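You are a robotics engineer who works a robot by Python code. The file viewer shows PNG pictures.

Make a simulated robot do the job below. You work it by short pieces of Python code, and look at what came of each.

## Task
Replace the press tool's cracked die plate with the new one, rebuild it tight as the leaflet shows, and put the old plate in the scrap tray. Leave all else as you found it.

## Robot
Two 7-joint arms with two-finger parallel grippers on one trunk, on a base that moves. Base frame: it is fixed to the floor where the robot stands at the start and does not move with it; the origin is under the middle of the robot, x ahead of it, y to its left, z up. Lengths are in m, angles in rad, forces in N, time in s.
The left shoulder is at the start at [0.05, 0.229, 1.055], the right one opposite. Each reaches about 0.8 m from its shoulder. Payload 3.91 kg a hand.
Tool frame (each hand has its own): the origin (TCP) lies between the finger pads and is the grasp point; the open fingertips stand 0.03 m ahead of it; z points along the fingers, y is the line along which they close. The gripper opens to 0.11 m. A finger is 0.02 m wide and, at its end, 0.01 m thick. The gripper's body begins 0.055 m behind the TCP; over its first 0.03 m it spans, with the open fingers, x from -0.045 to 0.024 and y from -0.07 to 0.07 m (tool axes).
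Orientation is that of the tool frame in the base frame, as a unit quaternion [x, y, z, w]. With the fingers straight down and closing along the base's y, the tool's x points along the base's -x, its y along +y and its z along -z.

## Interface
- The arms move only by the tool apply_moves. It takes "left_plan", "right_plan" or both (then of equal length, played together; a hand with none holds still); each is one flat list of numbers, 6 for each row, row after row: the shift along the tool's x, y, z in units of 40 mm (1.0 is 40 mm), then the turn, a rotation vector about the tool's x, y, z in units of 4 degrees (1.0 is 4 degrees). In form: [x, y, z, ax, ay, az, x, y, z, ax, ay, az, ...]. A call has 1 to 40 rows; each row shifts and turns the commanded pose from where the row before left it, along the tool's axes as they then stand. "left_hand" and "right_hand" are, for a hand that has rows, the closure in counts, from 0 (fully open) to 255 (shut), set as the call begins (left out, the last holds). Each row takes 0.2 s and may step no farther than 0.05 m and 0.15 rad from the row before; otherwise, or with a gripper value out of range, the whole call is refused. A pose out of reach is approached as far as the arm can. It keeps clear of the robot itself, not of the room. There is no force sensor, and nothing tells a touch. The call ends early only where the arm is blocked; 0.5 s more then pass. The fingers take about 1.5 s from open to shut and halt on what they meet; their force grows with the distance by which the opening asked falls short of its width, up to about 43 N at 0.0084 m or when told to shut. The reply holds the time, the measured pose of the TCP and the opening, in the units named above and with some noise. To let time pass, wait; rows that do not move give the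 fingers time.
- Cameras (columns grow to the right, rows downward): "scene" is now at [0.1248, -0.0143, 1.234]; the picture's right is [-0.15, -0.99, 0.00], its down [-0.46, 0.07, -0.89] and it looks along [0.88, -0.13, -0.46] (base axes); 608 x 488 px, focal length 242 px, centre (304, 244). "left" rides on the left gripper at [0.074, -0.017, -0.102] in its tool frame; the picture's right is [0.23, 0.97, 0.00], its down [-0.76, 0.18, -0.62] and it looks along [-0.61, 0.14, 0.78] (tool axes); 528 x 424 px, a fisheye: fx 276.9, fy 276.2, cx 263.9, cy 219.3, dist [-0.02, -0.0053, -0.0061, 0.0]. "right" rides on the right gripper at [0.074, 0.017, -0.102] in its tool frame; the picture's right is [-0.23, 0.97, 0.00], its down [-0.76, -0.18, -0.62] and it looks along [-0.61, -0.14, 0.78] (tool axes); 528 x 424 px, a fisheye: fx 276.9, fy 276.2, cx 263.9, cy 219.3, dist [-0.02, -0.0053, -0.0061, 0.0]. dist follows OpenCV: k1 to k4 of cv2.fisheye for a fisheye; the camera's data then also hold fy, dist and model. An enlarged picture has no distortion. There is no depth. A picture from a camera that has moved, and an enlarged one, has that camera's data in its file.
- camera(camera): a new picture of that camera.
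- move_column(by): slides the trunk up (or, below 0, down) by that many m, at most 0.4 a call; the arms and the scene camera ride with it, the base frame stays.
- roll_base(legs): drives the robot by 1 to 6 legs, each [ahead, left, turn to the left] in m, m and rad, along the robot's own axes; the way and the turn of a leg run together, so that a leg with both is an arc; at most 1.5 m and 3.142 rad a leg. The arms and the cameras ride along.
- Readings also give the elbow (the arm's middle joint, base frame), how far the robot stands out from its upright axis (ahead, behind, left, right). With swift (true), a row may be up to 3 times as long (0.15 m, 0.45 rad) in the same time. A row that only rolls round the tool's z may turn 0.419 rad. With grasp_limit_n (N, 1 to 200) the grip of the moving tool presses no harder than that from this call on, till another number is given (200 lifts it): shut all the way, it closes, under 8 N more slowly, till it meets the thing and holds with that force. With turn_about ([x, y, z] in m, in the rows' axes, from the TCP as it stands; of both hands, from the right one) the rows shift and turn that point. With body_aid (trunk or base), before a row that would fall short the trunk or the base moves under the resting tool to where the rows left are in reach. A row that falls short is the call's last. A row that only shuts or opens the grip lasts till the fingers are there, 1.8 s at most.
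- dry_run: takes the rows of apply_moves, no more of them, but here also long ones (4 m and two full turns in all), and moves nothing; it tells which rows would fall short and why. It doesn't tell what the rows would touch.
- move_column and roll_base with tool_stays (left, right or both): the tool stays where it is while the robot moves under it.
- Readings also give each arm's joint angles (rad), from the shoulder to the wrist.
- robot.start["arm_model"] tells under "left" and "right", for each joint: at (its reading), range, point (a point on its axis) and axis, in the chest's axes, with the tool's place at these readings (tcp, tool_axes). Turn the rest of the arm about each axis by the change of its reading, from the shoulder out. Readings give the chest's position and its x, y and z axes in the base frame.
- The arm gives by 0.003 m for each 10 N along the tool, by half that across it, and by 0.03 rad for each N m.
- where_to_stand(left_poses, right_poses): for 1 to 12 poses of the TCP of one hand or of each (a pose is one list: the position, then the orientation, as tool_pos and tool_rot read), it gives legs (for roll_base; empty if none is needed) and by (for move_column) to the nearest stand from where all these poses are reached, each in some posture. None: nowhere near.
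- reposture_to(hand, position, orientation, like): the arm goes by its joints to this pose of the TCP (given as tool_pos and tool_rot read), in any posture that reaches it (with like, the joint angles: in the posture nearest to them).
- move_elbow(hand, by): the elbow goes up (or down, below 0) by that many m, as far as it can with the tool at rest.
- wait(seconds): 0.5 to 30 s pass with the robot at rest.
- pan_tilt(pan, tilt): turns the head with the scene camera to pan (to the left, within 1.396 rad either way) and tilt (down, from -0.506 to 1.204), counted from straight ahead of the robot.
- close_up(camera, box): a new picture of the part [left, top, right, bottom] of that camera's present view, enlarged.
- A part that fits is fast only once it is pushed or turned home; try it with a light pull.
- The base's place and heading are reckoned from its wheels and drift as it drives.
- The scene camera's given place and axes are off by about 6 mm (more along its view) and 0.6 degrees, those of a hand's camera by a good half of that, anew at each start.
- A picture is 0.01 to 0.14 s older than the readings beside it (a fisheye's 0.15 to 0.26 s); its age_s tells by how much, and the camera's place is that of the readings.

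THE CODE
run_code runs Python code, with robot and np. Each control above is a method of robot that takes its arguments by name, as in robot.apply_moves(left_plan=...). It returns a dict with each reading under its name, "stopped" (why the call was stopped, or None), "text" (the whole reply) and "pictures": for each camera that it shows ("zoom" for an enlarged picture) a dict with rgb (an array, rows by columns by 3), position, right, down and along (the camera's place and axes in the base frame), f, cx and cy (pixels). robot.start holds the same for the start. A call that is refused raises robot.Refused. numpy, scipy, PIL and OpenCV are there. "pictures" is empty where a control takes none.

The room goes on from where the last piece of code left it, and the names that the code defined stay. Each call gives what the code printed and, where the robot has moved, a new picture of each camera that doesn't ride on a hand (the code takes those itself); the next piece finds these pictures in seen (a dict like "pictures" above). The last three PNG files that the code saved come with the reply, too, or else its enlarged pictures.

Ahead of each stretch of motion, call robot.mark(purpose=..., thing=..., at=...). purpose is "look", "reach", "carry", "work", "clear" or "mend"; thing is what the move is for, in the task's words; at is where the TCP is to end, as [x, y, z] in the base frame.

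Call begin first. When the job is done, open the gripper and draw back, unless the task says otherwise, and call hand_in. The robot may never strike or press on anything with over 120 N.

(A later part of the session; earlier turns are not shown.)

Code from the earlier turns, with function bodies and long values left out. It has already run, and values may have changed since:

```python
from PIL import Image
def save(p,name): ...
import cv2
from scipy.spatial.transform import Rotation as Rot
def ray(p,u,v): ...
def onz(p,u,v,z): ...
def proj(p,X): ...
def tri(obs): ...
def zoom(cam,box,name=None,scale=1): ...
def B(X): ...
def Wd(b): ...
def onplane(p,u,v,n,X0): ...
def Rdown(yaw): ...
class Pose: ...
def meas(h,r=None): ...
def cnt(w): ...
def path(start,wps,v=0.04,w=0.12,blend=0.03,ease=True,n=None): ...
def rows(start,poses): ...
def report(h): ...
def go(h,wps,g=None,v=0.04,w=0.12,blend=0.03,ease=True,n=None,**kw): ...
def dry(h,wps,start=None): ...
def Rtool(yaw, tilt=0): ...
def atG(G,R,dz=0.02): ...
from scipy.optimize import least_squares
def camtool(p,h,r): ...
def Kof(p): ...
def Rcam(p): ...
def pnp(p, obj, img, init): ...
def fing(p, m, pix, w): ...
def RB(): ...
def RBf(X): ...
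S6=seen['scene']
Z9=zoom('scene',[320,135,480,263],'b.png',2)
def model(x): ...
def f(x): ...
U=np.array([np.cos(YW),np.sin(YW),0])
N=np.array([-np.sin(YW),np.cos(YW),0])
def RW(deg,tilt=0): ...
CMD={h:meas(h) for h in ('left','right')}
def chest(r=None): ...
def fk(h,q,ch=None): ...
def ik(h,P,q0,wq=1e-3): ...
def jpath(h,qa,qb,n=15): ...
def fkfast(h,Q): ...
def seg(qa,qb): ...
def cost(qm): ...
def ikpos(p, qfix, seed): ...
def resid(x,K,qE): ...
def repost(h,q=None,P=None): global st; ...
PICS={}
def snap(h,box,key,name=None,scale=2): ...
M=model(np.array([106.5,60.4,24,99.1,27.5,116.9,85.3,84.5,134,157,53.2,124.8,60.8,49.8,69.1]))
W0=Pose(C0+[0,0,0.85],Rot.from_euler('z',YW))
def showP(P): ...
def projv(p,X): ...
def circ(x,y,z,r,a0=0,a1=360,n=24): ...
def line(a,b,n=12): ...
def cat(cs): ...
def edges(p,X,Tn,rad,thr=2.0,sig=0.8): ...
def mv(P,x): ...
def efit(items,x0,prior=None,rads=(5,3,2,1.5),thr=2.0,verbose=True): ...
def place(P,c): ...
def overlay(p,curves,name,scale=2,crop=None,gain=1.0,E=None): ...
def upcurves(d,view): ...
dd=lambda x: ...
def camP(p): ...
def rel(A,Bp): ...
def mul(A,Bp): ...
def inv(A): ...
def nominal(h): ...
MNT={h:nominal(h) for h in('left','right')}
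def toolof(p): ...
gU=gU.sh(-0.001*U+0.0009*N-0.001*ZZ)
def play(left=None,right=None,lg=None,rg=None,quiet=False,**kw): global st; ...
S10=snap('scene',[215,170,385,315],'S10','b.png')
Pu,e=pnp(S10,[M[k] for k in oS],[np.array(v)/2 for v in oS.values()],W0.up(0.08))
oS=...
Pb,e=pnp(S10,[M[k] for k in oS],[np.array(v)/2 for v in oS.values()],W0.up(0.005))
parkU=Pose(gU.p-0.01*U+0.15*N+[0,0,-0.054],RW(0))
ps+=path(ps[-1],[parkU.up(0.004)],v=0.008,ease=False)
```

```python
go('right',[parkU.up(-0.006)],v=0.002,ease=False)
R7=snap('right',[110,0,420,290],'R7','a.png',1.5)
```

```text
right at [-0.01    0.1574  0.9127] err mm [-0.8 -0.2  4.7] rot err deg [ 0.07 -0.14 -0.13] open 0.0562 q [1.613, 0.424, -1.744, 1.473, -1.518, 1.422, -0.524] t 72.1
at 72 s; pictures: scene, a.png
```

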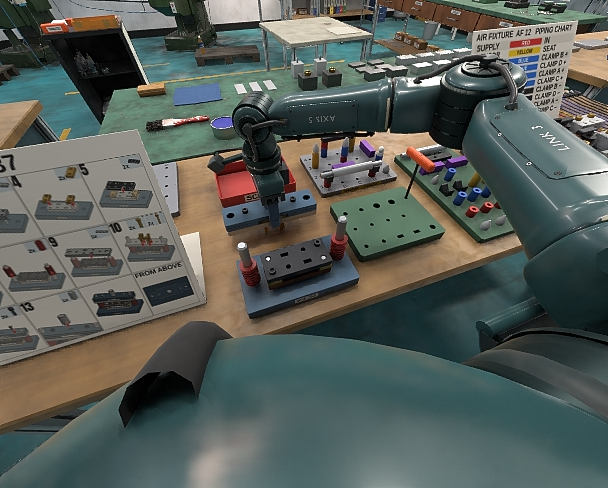

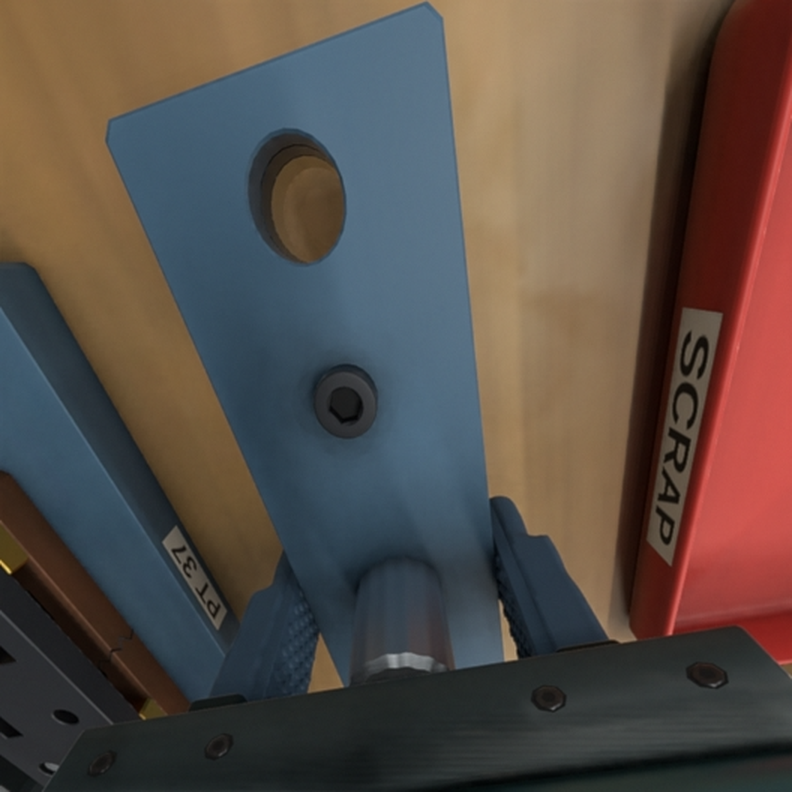

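```python
parkU_meas=meas('right')
robot.mark(purpose='clear',thing="press tool's upper unit",at=list(parkU.up(0.12).p))
play(right=[parkU.up(-0.005),parkU.up(-0.004),parkU.up(-0.003)],rg=cnt(0.075))
R8=snap('right',[110,0,420,290],'R8','a.png',1.5)
S13=snap('scene',[215,150,345,260],'S13','b.png',1.5);
```

```text
right at [-0.0086  0.1561  0.91  ] err mm [ 0.7 -1.5 -1. ] rot err deg [ 0.18 -0.18 -0.13] open 0.0749 q [1.607, 0.424, -1.745, 1.466, -1.52, 1.419, -0.529] t 73.8
at 74 s; pictures: scene, a.png, b.png
```

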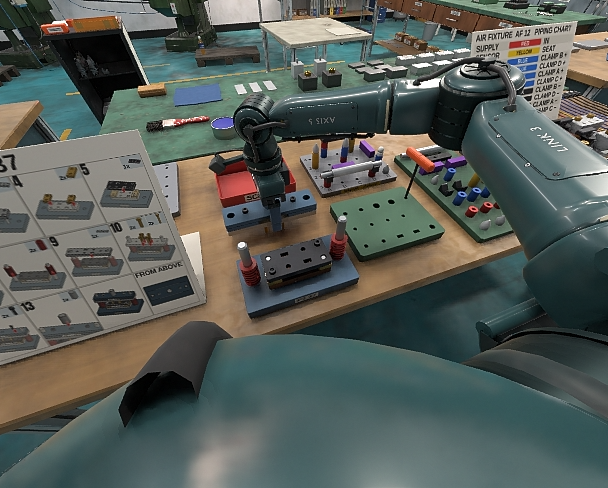

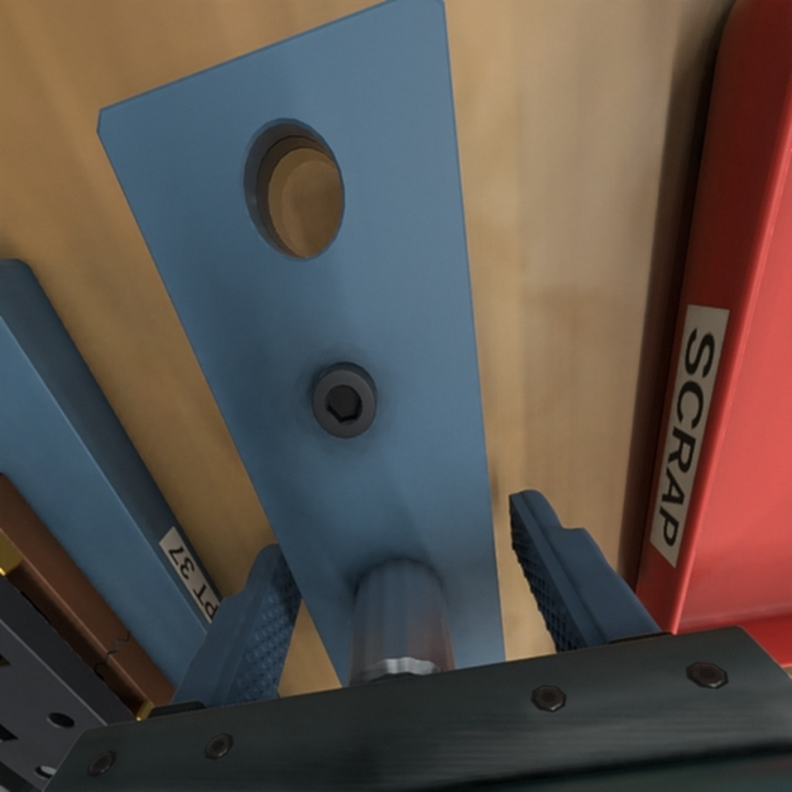

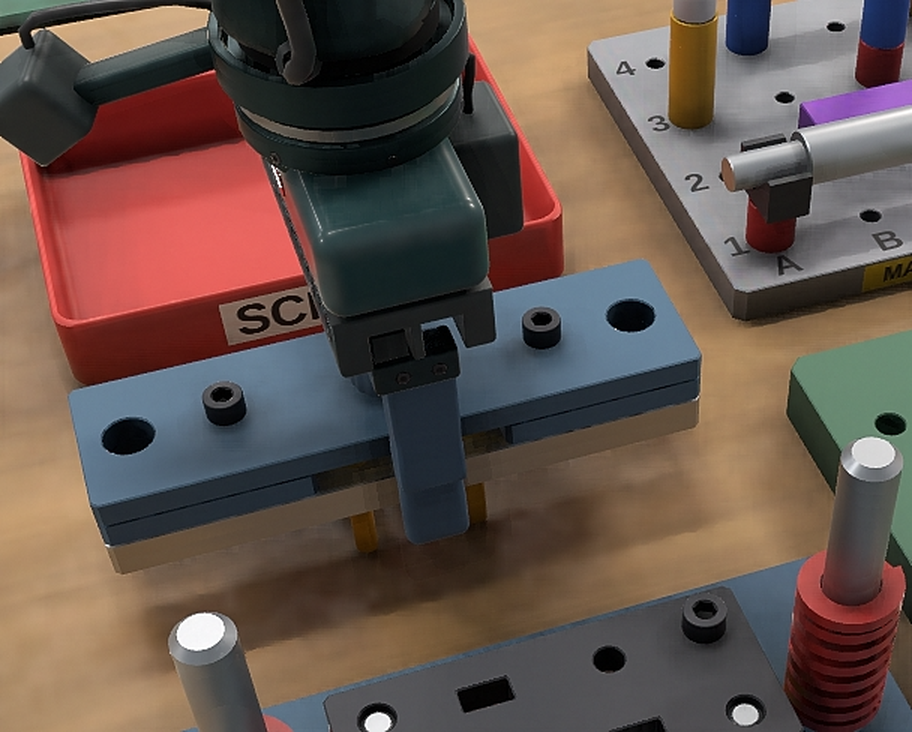

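```python
kh=onz(Z9,657/2,469/2,0.8556+0.0235);print('hole',B(kh))
top=onplane(Z9,778/2,139/2,N,kh);print('top',B(top))
for uv in ((690,77),(712,78),(858,226),(879,210),(660,115),(830,268),(866,260)):
    print(uv,B(onz(Z9,uv[0]/2,uv[1]/2,top[2])),B(onz(Z9,uv[0]/2,uv[1]/2,top[2]-0.018)))
K1=snap('scene',[392,135,452,205],'K1','a.png',2)
```

```text
hole [0.3228 0.105  0.8791]
top [0.3153 0.105  0.9982]
(690, 77) [0.3116 0.1405 0.9982] [0.3366 0.1657 0.9802]
(712, 78) [0.3172 0.1379 0.9982] [0.3425 0.1629 0.9802]
(858, 226) [0.3093 0.0633 0.9982] [0.3341 0.0835 0.9802]
(879, 210) [0.3193 0.0675 0.9982] [0.3447 0.088  0.9802]
(660, 115) [0.2919 0.1262 0.9982] [0.3155 0.1505 0.9802]
(830, 268) [0.2907 0.0504 0.9982] [0.3142 0.0697 0.9802]
(866, 260) [0.3016 0.0502 0.9982] [0.3258 0.0695 0.9802]
at 74 s; pictures: a.png
```

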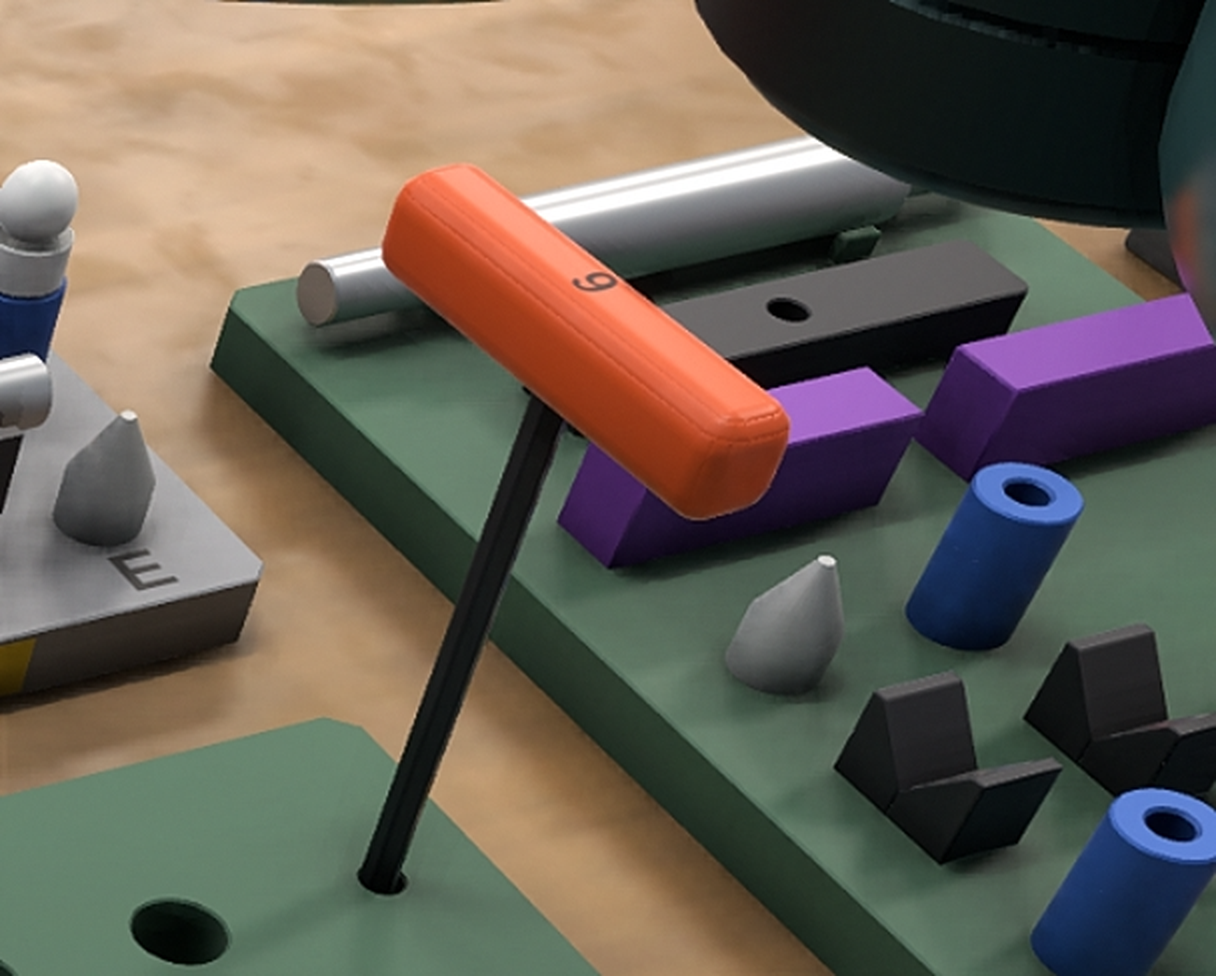

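```python
preK=Pose(Wd([0.316,0.111,1.055]),RW(-90))
wp=[Pose(parkU.p+[0,0,0.075],RW(0)),Pose(Wd([0.06,0.15,1.06]),RW(-15)),preK]
print(dry('right',wp))
robot.mark(purpose='reach',thing='hex key',at=list(Wd([0.316,0.111,0.962])))
go('right',[wp[0]],v=0.035,ease=False,quiet=True) if False else None
play(right=path(CMD['right'],wp,blend=0.025))
K2=snap('right',[150,60,390,300],'K2','a.png')
S14=snap('scene',[225,205,365,317],'S14','b.png');
```

```text
every row is in reach
right at [0.3165 0.1104 1.0556] err mm [ 0.5 -0.6  0.6] rot err deg [ 0.21 -0.15 -0.1 ] open 0.0749 q [1.967, 1.173, -1.737, 1.541, -1.421, 1.775, 0.379] t 77.6
at 78 s; pictures: scene, a.png, b.png
```

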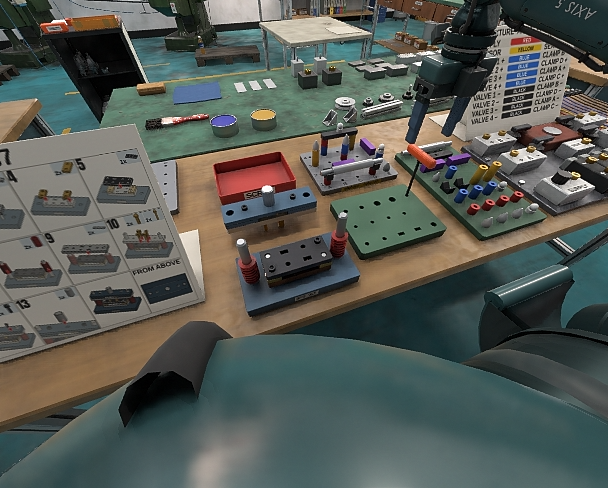

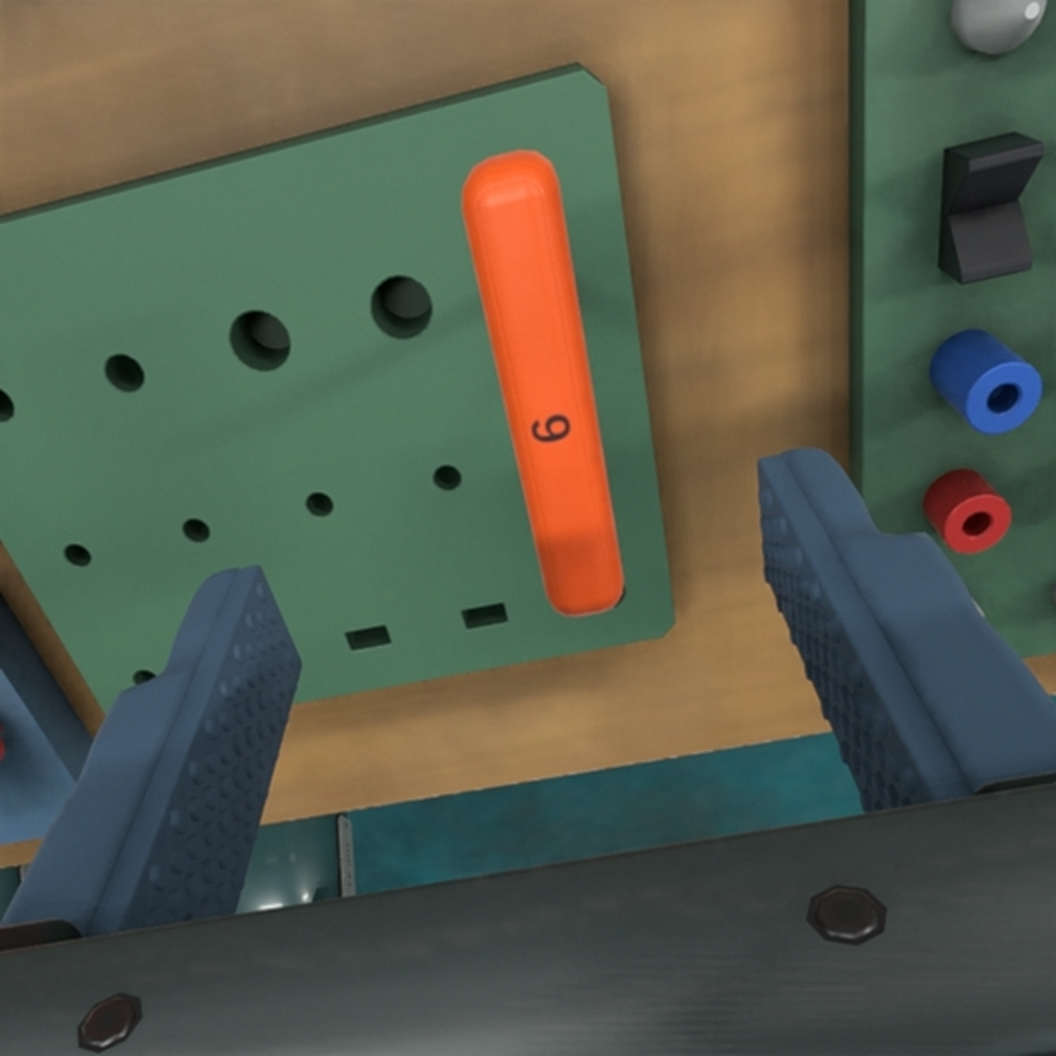

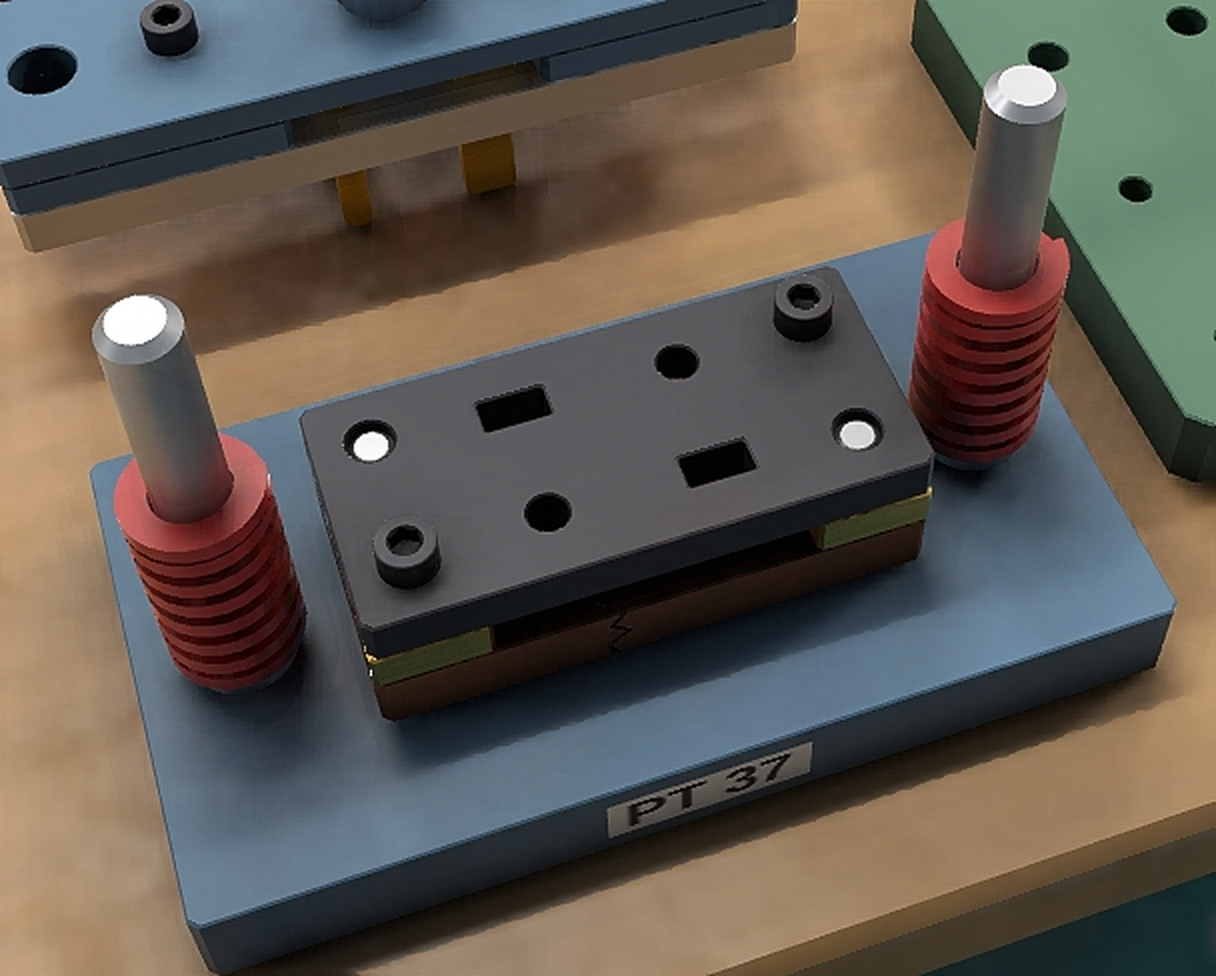

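```python
def repose(p,P):
    q=dict(p);Mx=P.R.as_matrix();q['position']=P.p;q['right'],q['down'],q['along']=Mx[:,0],Mx[:,1],Mx[:,2];return q
def byread(p): return repose(p,mul(meas(p['cam'],p['st']),MNT[p['cam']]))
K2r=byread(K2)
hk={'b2':((124,372),(315,557)),'b3':((260,340),(433,527)),'b4':((401.5,306),(547,498)),'m1':((77,555),(270,705)),'m2':((196,530),(397,670)),'m3':((319,503.5),(520,636)),'m4':((447,477.5),(638,604)),'f3':((367.5,637.5),(616,759)),'f4':((485,616),(740,721.5)),'six':((551,428),(778,139))}
def f(x):
    Zc=repose(Z9,mv(camP(Z9),x[:6]));out=[x[:3]/6,x[3:6]/10]
    for i,(k,(a,b)) in enumerate(hk.items()):
        X=Wd(x[6+3*i:9+3*i]/1000);out+=[proj(K2r,X)*2-a,proj(Zc,X)*2-b]
        if k!='six': out.append([(x[8+3*i]-873.5)/1.0])
    return np.concatenate(out)
xi=np.concatenate([B(onz(K2r,a[0]/2,a[1]/2,0.8735 if k!='six' else 0.995))*1000 for k,(a,b) in hk.items()])
s=least_squares(f,np.r_[np.zeros(6),xi]);print(s.x[:6],np.sqrt(np.mean(s.fun**2)))
for i,k in enumerate(hk): print(k,s.x[6+3*i:9+3*i])
Z9c=repose(Z9,mv(camP(Z9),s.x[:6]));six=Wd(s.x[-3:]/1000)
KH=onz(Z9c,657.5/2,469/2,0.8735);print('key hole',B(KH))
for uv in ((508,152),(590,614),(465,210),(560,190),(545,598),(623,585)):
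    print(uv,B(onz(K2r,uv[0]/2,uv[1]/2,six[2]-0.003)),B(onz(K2r,uv[0]/2,uv[1]/2,six[2]-0.015)))
print(robot.dry_run(right_plan=[0,0,0,0,0,90]+[0,0,0,0,0,-180])['text'])
```

```text
[ 6.2226  3.6074 -4.6696 -1.4129 -1.6328 -0.8767] 0.27943077264255395
b2 [203.3334 113.2104 873.0008]
b3 [245.1797 112.8706 873.2151]
b4 [286.9075 112.6663 873.2962]
m1 [161.0058  61.6596 873.0762]
m2 [202.9187  61.4574 873.3342]
m3 [244.7503  61.3775 873.5749]
m4 [286.2138  60.9497 873.7533]
f3 [244.1264   9.6093 873.6652]
f4 [285.9153   9.4925 874.1475]
six [325.0263 116.6766 990.0545]
key hole [0.3287 0.1127 0.8735]
(508, 152) [0.3268 0.1594 0.9871] [0.3265 0.1576 0.9751]
(590, 614) [0.3251 0.0751 0.9871] [0.3247 0.0673 0.9751]
(465, 210) [0.3185 0.1532 0.9871] [0.3176 0.151  0.9751]
(560, 190) [0.3336 0.1526 0.9871] [0.3337 0.1503 0.9751]
(545, 598) [0.3169 0.0809 0.9871] [0.3159 0.0735 0.9751]
(623, 585) [0.3327 0.0803 0.9871] [0.3328 0.073  0.9751]
Traceback (most recent call last):
  File "code55", line 20, in <module>
    print(robot.dry_run(right_plan=[0,0,0,0,0,90]+[0,0,0,0,0,-180])['text'])
          ~~~~~~~~~~~~~^^^^^^^^^^^^^^^^^^^^^^^^^^^^^^^^^^^^^^^^^^^^
Refused: -180 is not a number from -100 to 100
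at 78 s; pictures: none, as the robot has not moved
```

```python
zk=(KH-six);zk/=np.linalg.norm(zk)
def Rz_x(z,xhint):
    x=xhint-z*(xhint@z);x/=np.linalg.norm(x);return Rot.from_matrix(np.c_[x,np.cross(z,x),z])
Rk=Rz_x(zk,RW(-91.1).apply([1,0,0]))
gK=Pose(six+zk*0.031,Rk);print(B(gK.p))
go('right',[Pose(gK.p-zk*0.06,Rk),gK],g=cnt(0.04),v=0.03)
K3=snap('right',[150,40,410,300],'K3','a.png')
S15=snap('scene',[372,100,482,215],'S15','b.png');
```

```text
[0.326  0.1156 0.9591]
right at [0.326  0.115  0.9606] err mm [-0.  -0.6  1.5] rot err deg [ 0.09 -0.21  0.05] open 0.04 q [1.782, 1.185, -1.794, 1.555, -1.51, 1.59, 0.387] t 79.1
at 79 s; pictures: scene, a.png, b.png
```

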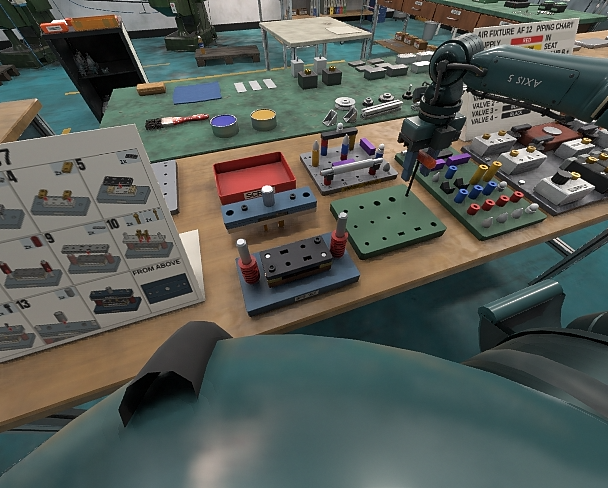

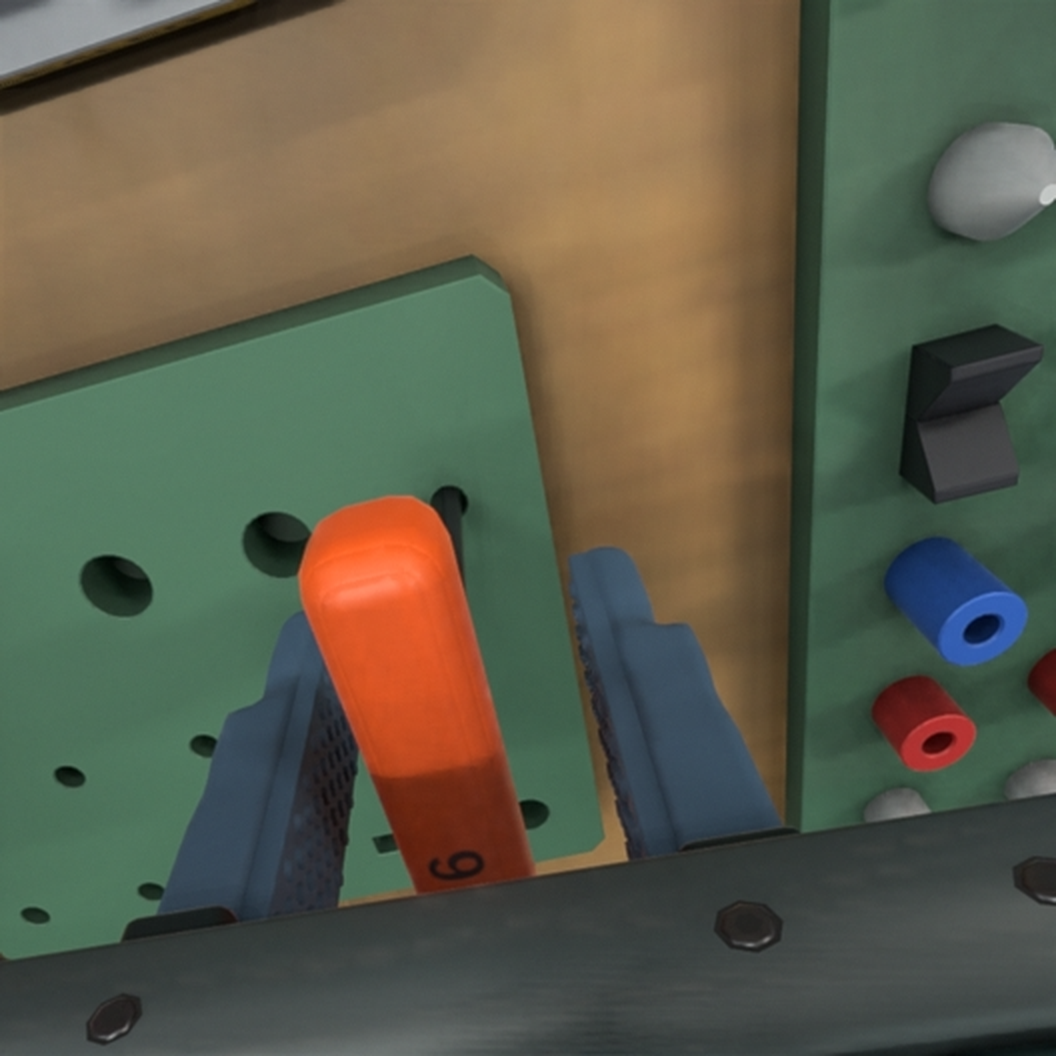

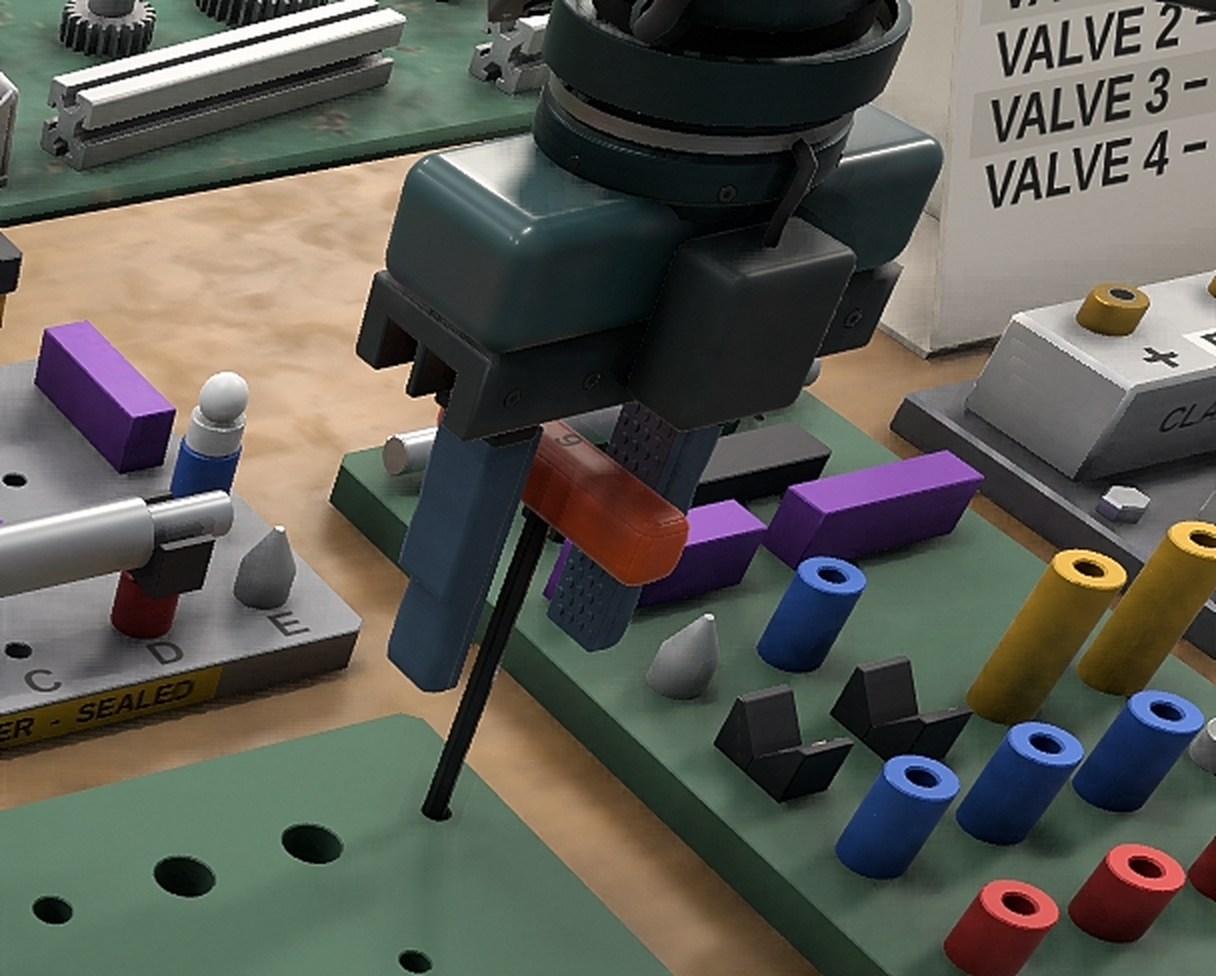

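```python
K3r=byread(K3);m=meas('right')
X,e=tri([(K2r,551/2,428/2),(K3r,457/2,864/2)]);print('six',B(X),e,'in tool',rel(m,Pose(X,m.R)).p*1000)
for k,(a,b) in dict(b3=((260,340),(116,585)),m4=((447,477.5),(204,745)),m3=((319,503.5),(69,776))).items():
    Y,e=tri([(K2r,a[0]/2,a[1]/2),(K3r,b[0]/2,b[1]/2)]);print(k,B(Y),e,B(onz(K3r,b[0]/2,b[1]/2,0.8735)))
Y=onz(K3r,449/2,503/2,0.8735);print('hole',B(Y),'in tool',rel(m,Pose(Y,m.R)).p*1000)
```

```text
six [0.3244 0.116  0.9881] [array([-1.6, -0.1]), array([2.3, 0.1])] in tool [  0.0002  -0.7838 -27.5155]
b3 [0.2453 0.1142 0.8754] [array([-1.5, -1.1]), array([1.9, 1. ])] [0.2437 0.1141 0.8735]
m4 [0.293  0.11   0.9594] [array([-23.1, -21.7]), array([33.4, 25. ])] [0.2427 0.0623 0.8735]
m3 [0.2638 0.1066 0.9528] [array([-19. , -19.1]), array([27.8, 21. ])] [0.201  0.0623 0.8735]
hole [0.3267 0.1128 0.8735] in tool [ 1.1246 -1.8557 87.1029]
at 79 s; pictures: none, as the robot has not moved
```

```python
gK=Pose(gK.p+Rk.apply([0.0003,-0.0011,0]),Rk)
play(right=[gK]*3,rg=255)
gK_meas=meas('right')
K4=snap('right',[200,100,320,220],'K4')
robot.mark(purpose='carry',thing='hex key',at=list(Wd([0.049,0.024,1.02])))
go('right',[Pose(gK.p-zk*0.04,Rk)],v=0.015,ease=False)
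K5=snap('right',[200,100,320,220],'K5','a.png')
S16=snap('scene',[380,130,450,210],'S16','b.png');
```

```text
right at [0.3251 0.1169 0.9585] err mm [ 0.1  1.  -0.5] rot err deg [-0.12 -0.05 -0.1 ] open 0.0151 q [1.78, 1.182, -1.794, 1.553, -1.51, 1.59, 0.389] t 79.8
right at [0.3234 0.1173 1.0005] err mm [-0.3  0.   1.5] rot err deg [-0.07 -0.15 -0.1 ] open 0.0151 q [1.829, 1.169, -1.751, 1.532, -1.491, 1.679, 0.382] t 80.9
at 81 s; pictures: scene, a.png, b.png
```

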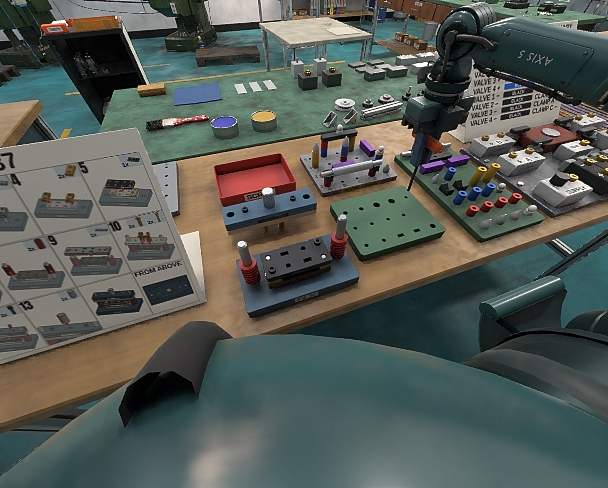

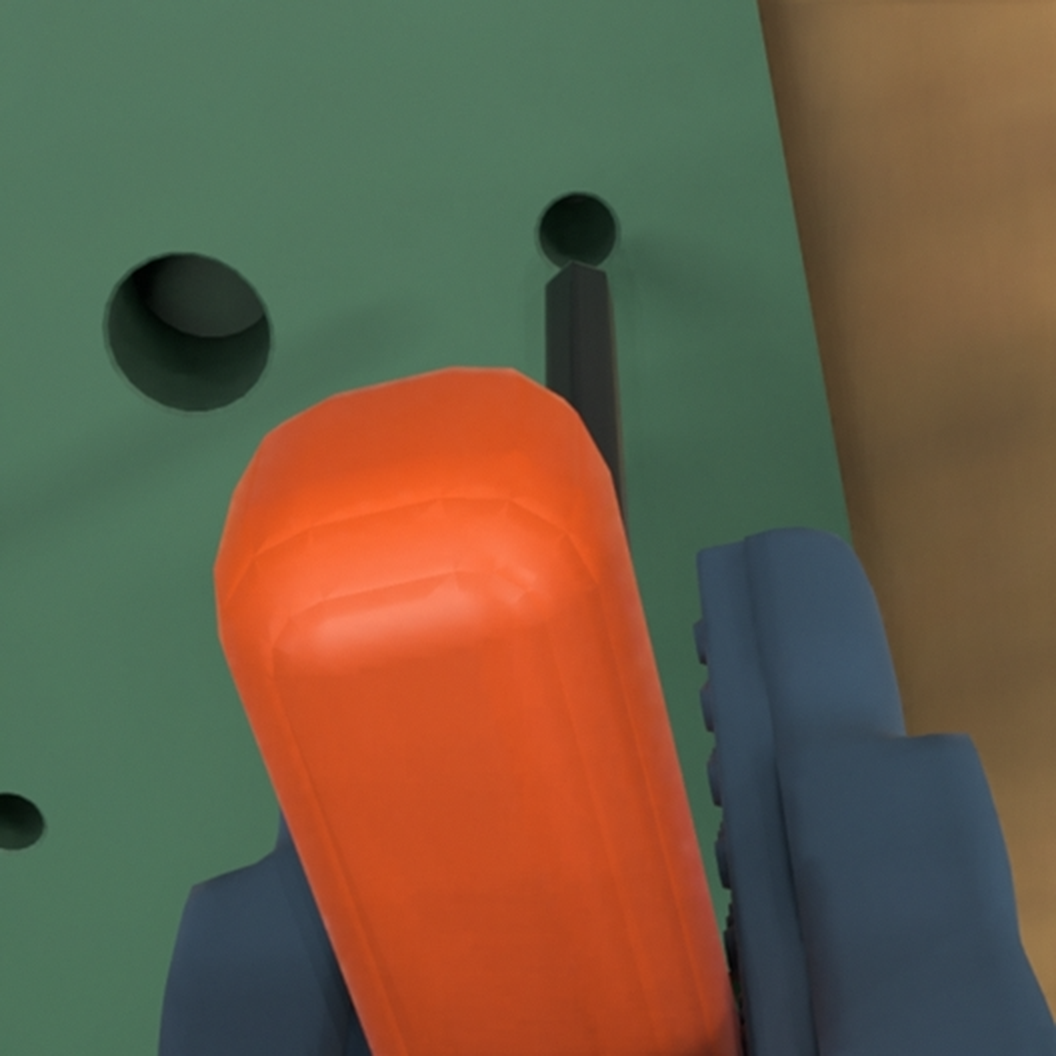

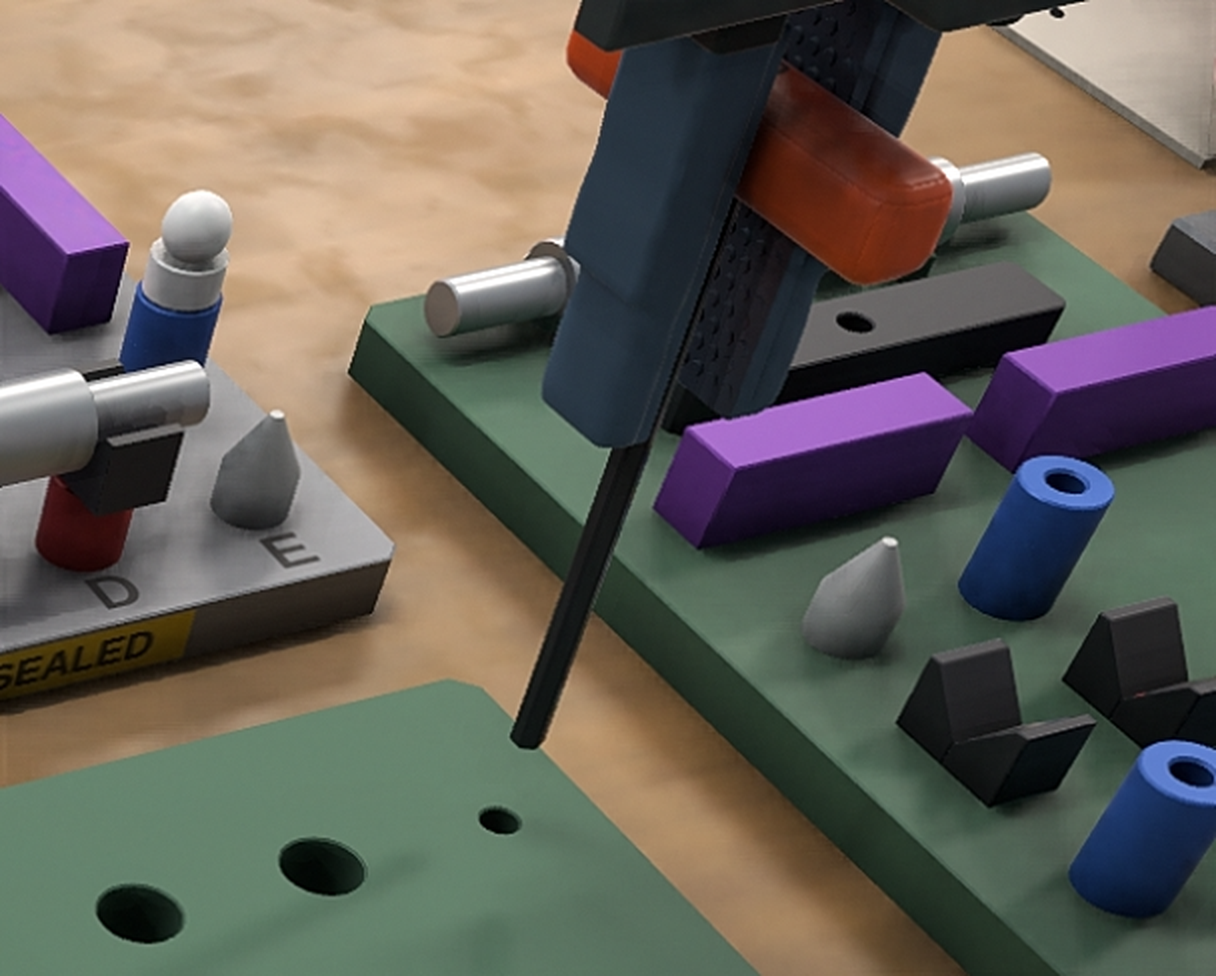

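```python
K5r=byread(K5);m=meas('right')
b4=onz(K5r,188/2,332/2,0.8735);KH=onz(K5r,578/2,231/2,0.8735);b3=2*b4-KH;print(B(b4),B(KH))
def regis(p,obj,img,sp=6,sr=10):
    def f(x):
        q=repose(p,mv(camP(p),x));return np.concatenate([proj(q,o)*2-np.array(i) for o,i in zip(obj,img)]+[x[:3]/sp,x[3:]/sr])
    s=least_squares(f,np.zeros(6));return repose(p,mv(camP(p),s.x)),s.x,s.fun
S16c,x,e=regis(S16,[b3,b4,KH],[(139.5,913),(321.5,866.5),(500,820)]);print(x,e)
X,e=tri([(K5r,579/2,295/2),(S16c,527/2,739/2)]);tipT=rel(m,Pose(X,m.R)).p;print(B(X),e,'tip in tool',tipT*1000)
for uv in ((547,286),(574,262),(606,271)):
    Y=onplane(K5r,uv[0]/2,uv[1]/2,m.R.apply([0,0,1]),X);print(m.R.inv().apply(Y-X)*1000)
S17=snap('scene',[250,228,340,300],'S17')
im=S17['rgb']
def crop(p,X,half,name=None,scale=6,gain=1.6):
    u,v=proj(p,X);u0,v0=int(u-half),int(v-half);u0=max(u0,0);v0=max(v0,0)
    im=p['rgb'][v0:v0+2*half,u0:u0+2*half];im=(255*(im/255.)**(1/gain)).astype(np.uint8)
    im=cv2.resize(im,None,fx=scale,fy=scale,interpolation=cv2.INTER_CUBIC)
    if name: Image.fromarray(im).save(name)
    return im,(u0,v0)
a,oa=crop(S17,Wd([-0.048,-0.016,0.8556+0.069]),45);b,ob=crop(S17,Wd([0.048,0.016,0.8556+0.069]),45);print(oa,ob)
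Image.fromarray(np.hstack([a,b])).save('a.png')
```

```text
[0.2845 0.1128 0.8735] [0.3263 0.1124 0.8735]
[ 4.8041  1.0658 -1.3519  6.0872  3.4005  0.1244] [-0.0554  0.019   0.4987 -0.4313 -0.4383  0.402   0.8007  0.1776 -0.2253  0.6087  0.3401  0.0124]
[0.3259 0.1138 0.8936] [array([0.5, 0.3]), array([-0.3, -0. ])] tip in tool [  0.4522  -0.9719 106.9601]
[ 1.5952 -2.8314 -0.    ]
[3.2129 0.1542 0.    ]
[1.7069 2.8888 0.    ]
(106, 228) (409, 39)
at 81 s; pictures: a.png
```

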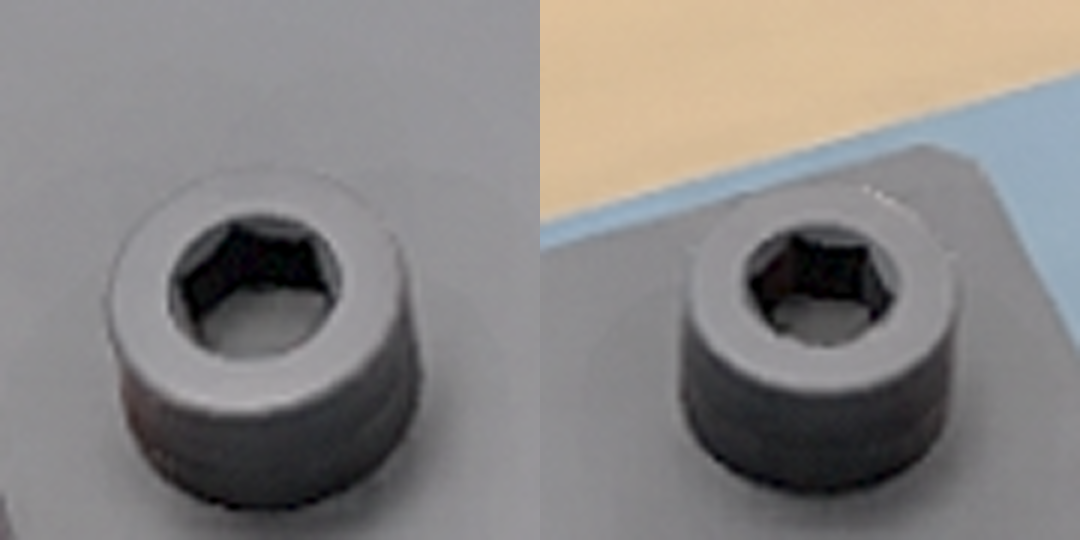

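```python
ztop=0.8556+0.069
def hexang(p,o,cen,verts,z,sc=6):
    c=onz(p,o[0]+(cen[0]+.5)/sc,o[1]+(cen[1]+.5)/sc,z);out=[]
    for v in verts:
        X=onz(p,o[0]+(v[0]+.5)/sc,o[1]+(v[1]+.5)/sc,z-0.0003);d=X-c;out.append((round(np.degrees(np.arctan2(d@N,d@U))%60,1),round(np.hypot(d@N,d@U)*1000,2)))
    return B(c),out
print(hexang(S17,oa,(257,287),[(233,224),(308,238),(177,277),(337,300)],ztop))
print(hexang(S17,ob,(823-540,285),[(793-540,236),(866-540,250),(752-540,288),(893-540,300)],ztop))
for nm,(x,y) in dict(BR=(0.049,0.025),FL=(-0.047,-0.007)).items():
    for deg in (-170,-90,0,90,170):
        q,e=ik('right',Pose(Wd([x,y,1.022]),RW(deg)),np.array([1.85,0.6,-1.65,2.05,-1.3,1.55,-0.1-np.radians(deg)]));print(nm,deg,np.round(q,2),round(e,4))
P1=Pose(Wd([0.049,0.025,1.11]),RW(-130))
for lim in (-175,-190,-210):
    print(lim,dry('right',[P1,Pose(Wd([0.049,0.025,1.022]),RW(lim))]))
for lim in (150,170,190):
    print(lim,dry('right',[P1,Pose(Wd([0.049,0.025,1.022]),RW(-130)),Pose(Wd([0.049,0.025,1.022]),RW(0)),Pose(Wd([0.049,0.025,1.022]),RW(90)),Pose(Wd([0.049,0.025,1.022]),RW(lim))]))
```

```text
(array([-0.0487, -0.0166,  0.9246]), [(np.float64(32.0), np.float64(3.63)), (np.float64(34.5), np.float64(3.29)), (np.float64(29.2), np.float64(3.57)), (np.float64(32.7), np.float64(3.45))])
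(array([0.0483, 0.0152, 0.9246]), [(np.float64(32.2), np.float64(3.45)), (np.float64(28.6), np.float64(3.16)), (np.float64(39.3), np.float64(3.29)), (np.float64(29.0), np.float64(3.32))])
BR -170 [ 1.87  0.78 -1.65  2.08 -1.33  1.58  2.69] 0.0
BR -90 [ 1.87  0.78 -1.65  2.08 -1.33  1.58  1.3 ] 0.0
BR 0 [ 1.87  0.78 -1.65  2.08 -1.33  1.58 -0.27] 0.0
BR 90 [ 1.87  0.78 -1.65  2.08 -1.33  1.58 -1.84] 0.0
BR 170 [ 1.37  0.66 -1.06  2.13 -1.54  2.01 -3.  ] 0.1364
FL -170 [ 1.87  0.48 -1.62  2.05 -1.29  1.53  2.96] 0.0
FL -90 [ 1.87  0.48 -1.62  2.05 -1.29  1.53  1.57] 0.0
FL 0 [ 1.87  0.48 -1.62  2.05 -1.29  1.53 -0.  ] 0.0
FL 90 [ 1.87  0.48 -1.62  2.05 -1.29  1.53 -1.57] 0.0
FL 170 [ 1.87  0.48 -1.62  2.05 -1.29  1.53 -2.97] 0.0
-175 every row is in reach
-190 every row is in reach
-210 every row is in reach
150 every row is in reach
170 right hand would fall short: row 5 (row 5: joint 6, 7 at its end (1 is at the shoulder); short by 0.001 m and 0.157 rad; another posture of the arm reaches the last pose; with body_aid the robot looks for a place from which the rows are in reach)
190 right hand would fall short: row 5 (row 5: joint 6, 7 at its end (1 is at the shoulder); short by 0.001 m and 0.524 rad; another posture of the arm reaches the last pose; with body_aid the robot looks for a place from which the rows are in reach)
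at 81 s; pictures: scene
```

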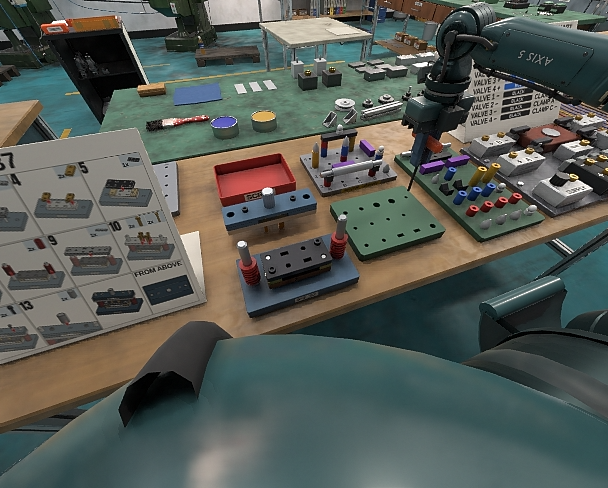

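```python
def bypic(p): return repose(p,mul(mul(camP(p),inv(nominal(p['cam']))),MNT[p['cam']]))
for nm,fn in (('read',byread),('pic',bypic)):
    print(nm,'b3',B(onz(fn(K2),130,170,0.8735))*1000,B(onz(fn(K3),58,292.5,0.8735))*1000)
    print(nm,'b4',B(onz(fn(K2),200.75,153,0.8735))*1000,B(onz(fn(K5),94,166,0.8735))*1000)
    print(nm,'kh',B(onz(fn(K3),449/2,503/2,0.8735))*1000,B(onz(fn(K5),289,115.5,0.8735))*1000)
for k,p in PICS.items():
    if p['cam']=='right':
        t=mul(camP(p),inv(nominal('right')));m=meas('right',p['st']);c=p['cmd']['right']
        print(k,p['st']['time'],'read-cmd',np.round((B(m.p)-B(c.p))*1000,1),'pic-cmd',np.round((B(t.p)-B(c.p))*1000,1),'rot pic-cmd',np.round(np.degrees((W0.R.inv()*t.R*c.R.inv()*W0.R).as_rotvec()),2),'rot read-cmd',np.round(np.degrees((W0.R.inv()*m.R*c.R.inv()*W0.R).as_rotvec()),2))
```

```text
read b3 [245.3143 112.9258 873.5   ] [243.7316 114.0706 873.5   ]
read b4 [286.9458 112.7257 873.5   ] [284.5468 112.7883 873.5   ]
read kh [326.7446 112.8385 873.5   ] [326.3298 112.4337 873.5   ]
pic b3 [243.7307 112.2024 873.5   ] [242.8962 113.2948 873.5   ]
pic b4 [285.665  111.9804 873.5   ] [285.3893 113.5576 873.5   ]
pic kh [325.854  112.0798 873.5   ] [327.2069 113.1513 873.5   ]
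R1 59.3 read-cmd [-0.3 -0.3  0.3] pic-cmd [ 0.6 -0.5 -0.3] rot pic-cmd [-0.23  0.1   0.22] rot read-cmd [-0.14  0.07  0.24]
R2 61.0 read-cmd [ 0.7 -2.6  1.4] pic-cmd [ 0.1 -0.6  2.3] rot pic-cmd [-0.21  0.13  0.25] rot read-cmd [-0.25  0.04  0.24]
R3 61.9 read-cmd [ 1.1 -0.8  0.3] pic-cmd [ 0.5 -0.9  1.9] rot pic-cmd [-0.05 -0.05  0.24] rot read-cmd [-0.18 -0.18  0.24]
R4 62.9 read-cmd [ 0.2 -0.5 -8.9] pic-cmd [ 0.5 -1.9 -8.9] rot pic-cmd [-0.39 -0.21  0.16] rot read-cmd [-0.36 -0.36  0.1 ]
R5 64.5 read-cmd [ 1.  -0.5 -1.7] pic-cmd [-0.8  0.5  0.6] rot pic-cmd [-0.4  -0.29  0.15] rot read-cmd [-0.36 -0.36  0.1 ]
R6 65.6 read-cmd [-1.2 -0.8 -0.5] pic-cmd [-1.2 -0.6  0.4] rot pic-cmd [-0.31 -0.15  0.29] rot read-cmd [-0.29 -0.22  0.24]
R7 72.1 read-cmd [-0.8 -0.2  4.7] pic-cmd [-0.7  0.2  5.1] rot pic-cmd [-0.06 -0.1   0.25] rot read-cmd [-0.07 -0.14  0.13]
R8 73.8 read-cmd [ 0.7 -1.5 -1. ] pic-cmd [-0.  -0.3  1. ] rot pic-cmd [-0.19 -0.07  0.16] rot read-cmd [-0.18 -0.18  0.13]
K2 77.6 read-cmd [ 0.5 -0.6  0.6] pic-cmd [-0.7 -1.2  2.8] rot pic-cmd [-0.04  0.14  0.08] rot read-cmd [-0.15  0.21  0.1 ]
K3 79.1 read-cmd [-0.  -0.6  1.5] pic-cmd [-1.2 -1.6  1.7] rot pic-cmd [ 0.02 -0.11  0.04] rot read-cmd [-0.2   0.09 -0.06]
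K4 79.8 read-cmd [ 0.1  1.  -0.5] pic-cmd [-1.  -0.   1.8] rot pic-cmd [-0.04 -0.   -0.01] rot read-cmd [-0.06 -0.11  0.1 ]
K5 80.9 read-cmd [-0.3  0.   1.5] pic-cmd [0.4 0.6 1.8] rot pic-cmd [-0.06 -0.17  0.07] rot read-cmd [-0.16 -0.06  0.1 ]
at 81 s; pictures: none, as the robot has not moved
```

```python
PO=np.array([0.0009,0.0076,0.849])      # press origin in work-frame coordinates of the arm's aims
def keyat(b,deg): 
    R=RW(deg);return Pose(Wd(b)-R.apply(tipT),R)
sBR=PO+[0.048,0.016,0.069]; sFL=PO+[-0.048,-0.016,0.069]
robot.mark(purpose='carry',thing='hex key to the back right screw',at=list(keyat(sBR,-148).p))
wp=[keyat([0.30,0.105,0.96],-95),keyat([0.12,0.05,1.0],-135),keyat(sBR+[0,0,0.06],-148),keyat(sBR+[0,0,0.006],-148)]
go('right',wp,blend=0.03)
K6=snap('right',[205,70,325,190],'K6','a.png')
S18=snap('scene',[255,215,355,295],'S18','b.png');
```

```text
right at [0.0494 0.023  1.0313] err mm [0.3 0.5 0.3] rot err deg [ 0.11 -0.23  0.01] open 0.0152 q [1.988, 0.773, -1.751, 2.073, -1.253, 1.527, 2.286] t 83.8
at 84 s; pictures: scene, a.png, b.png
```

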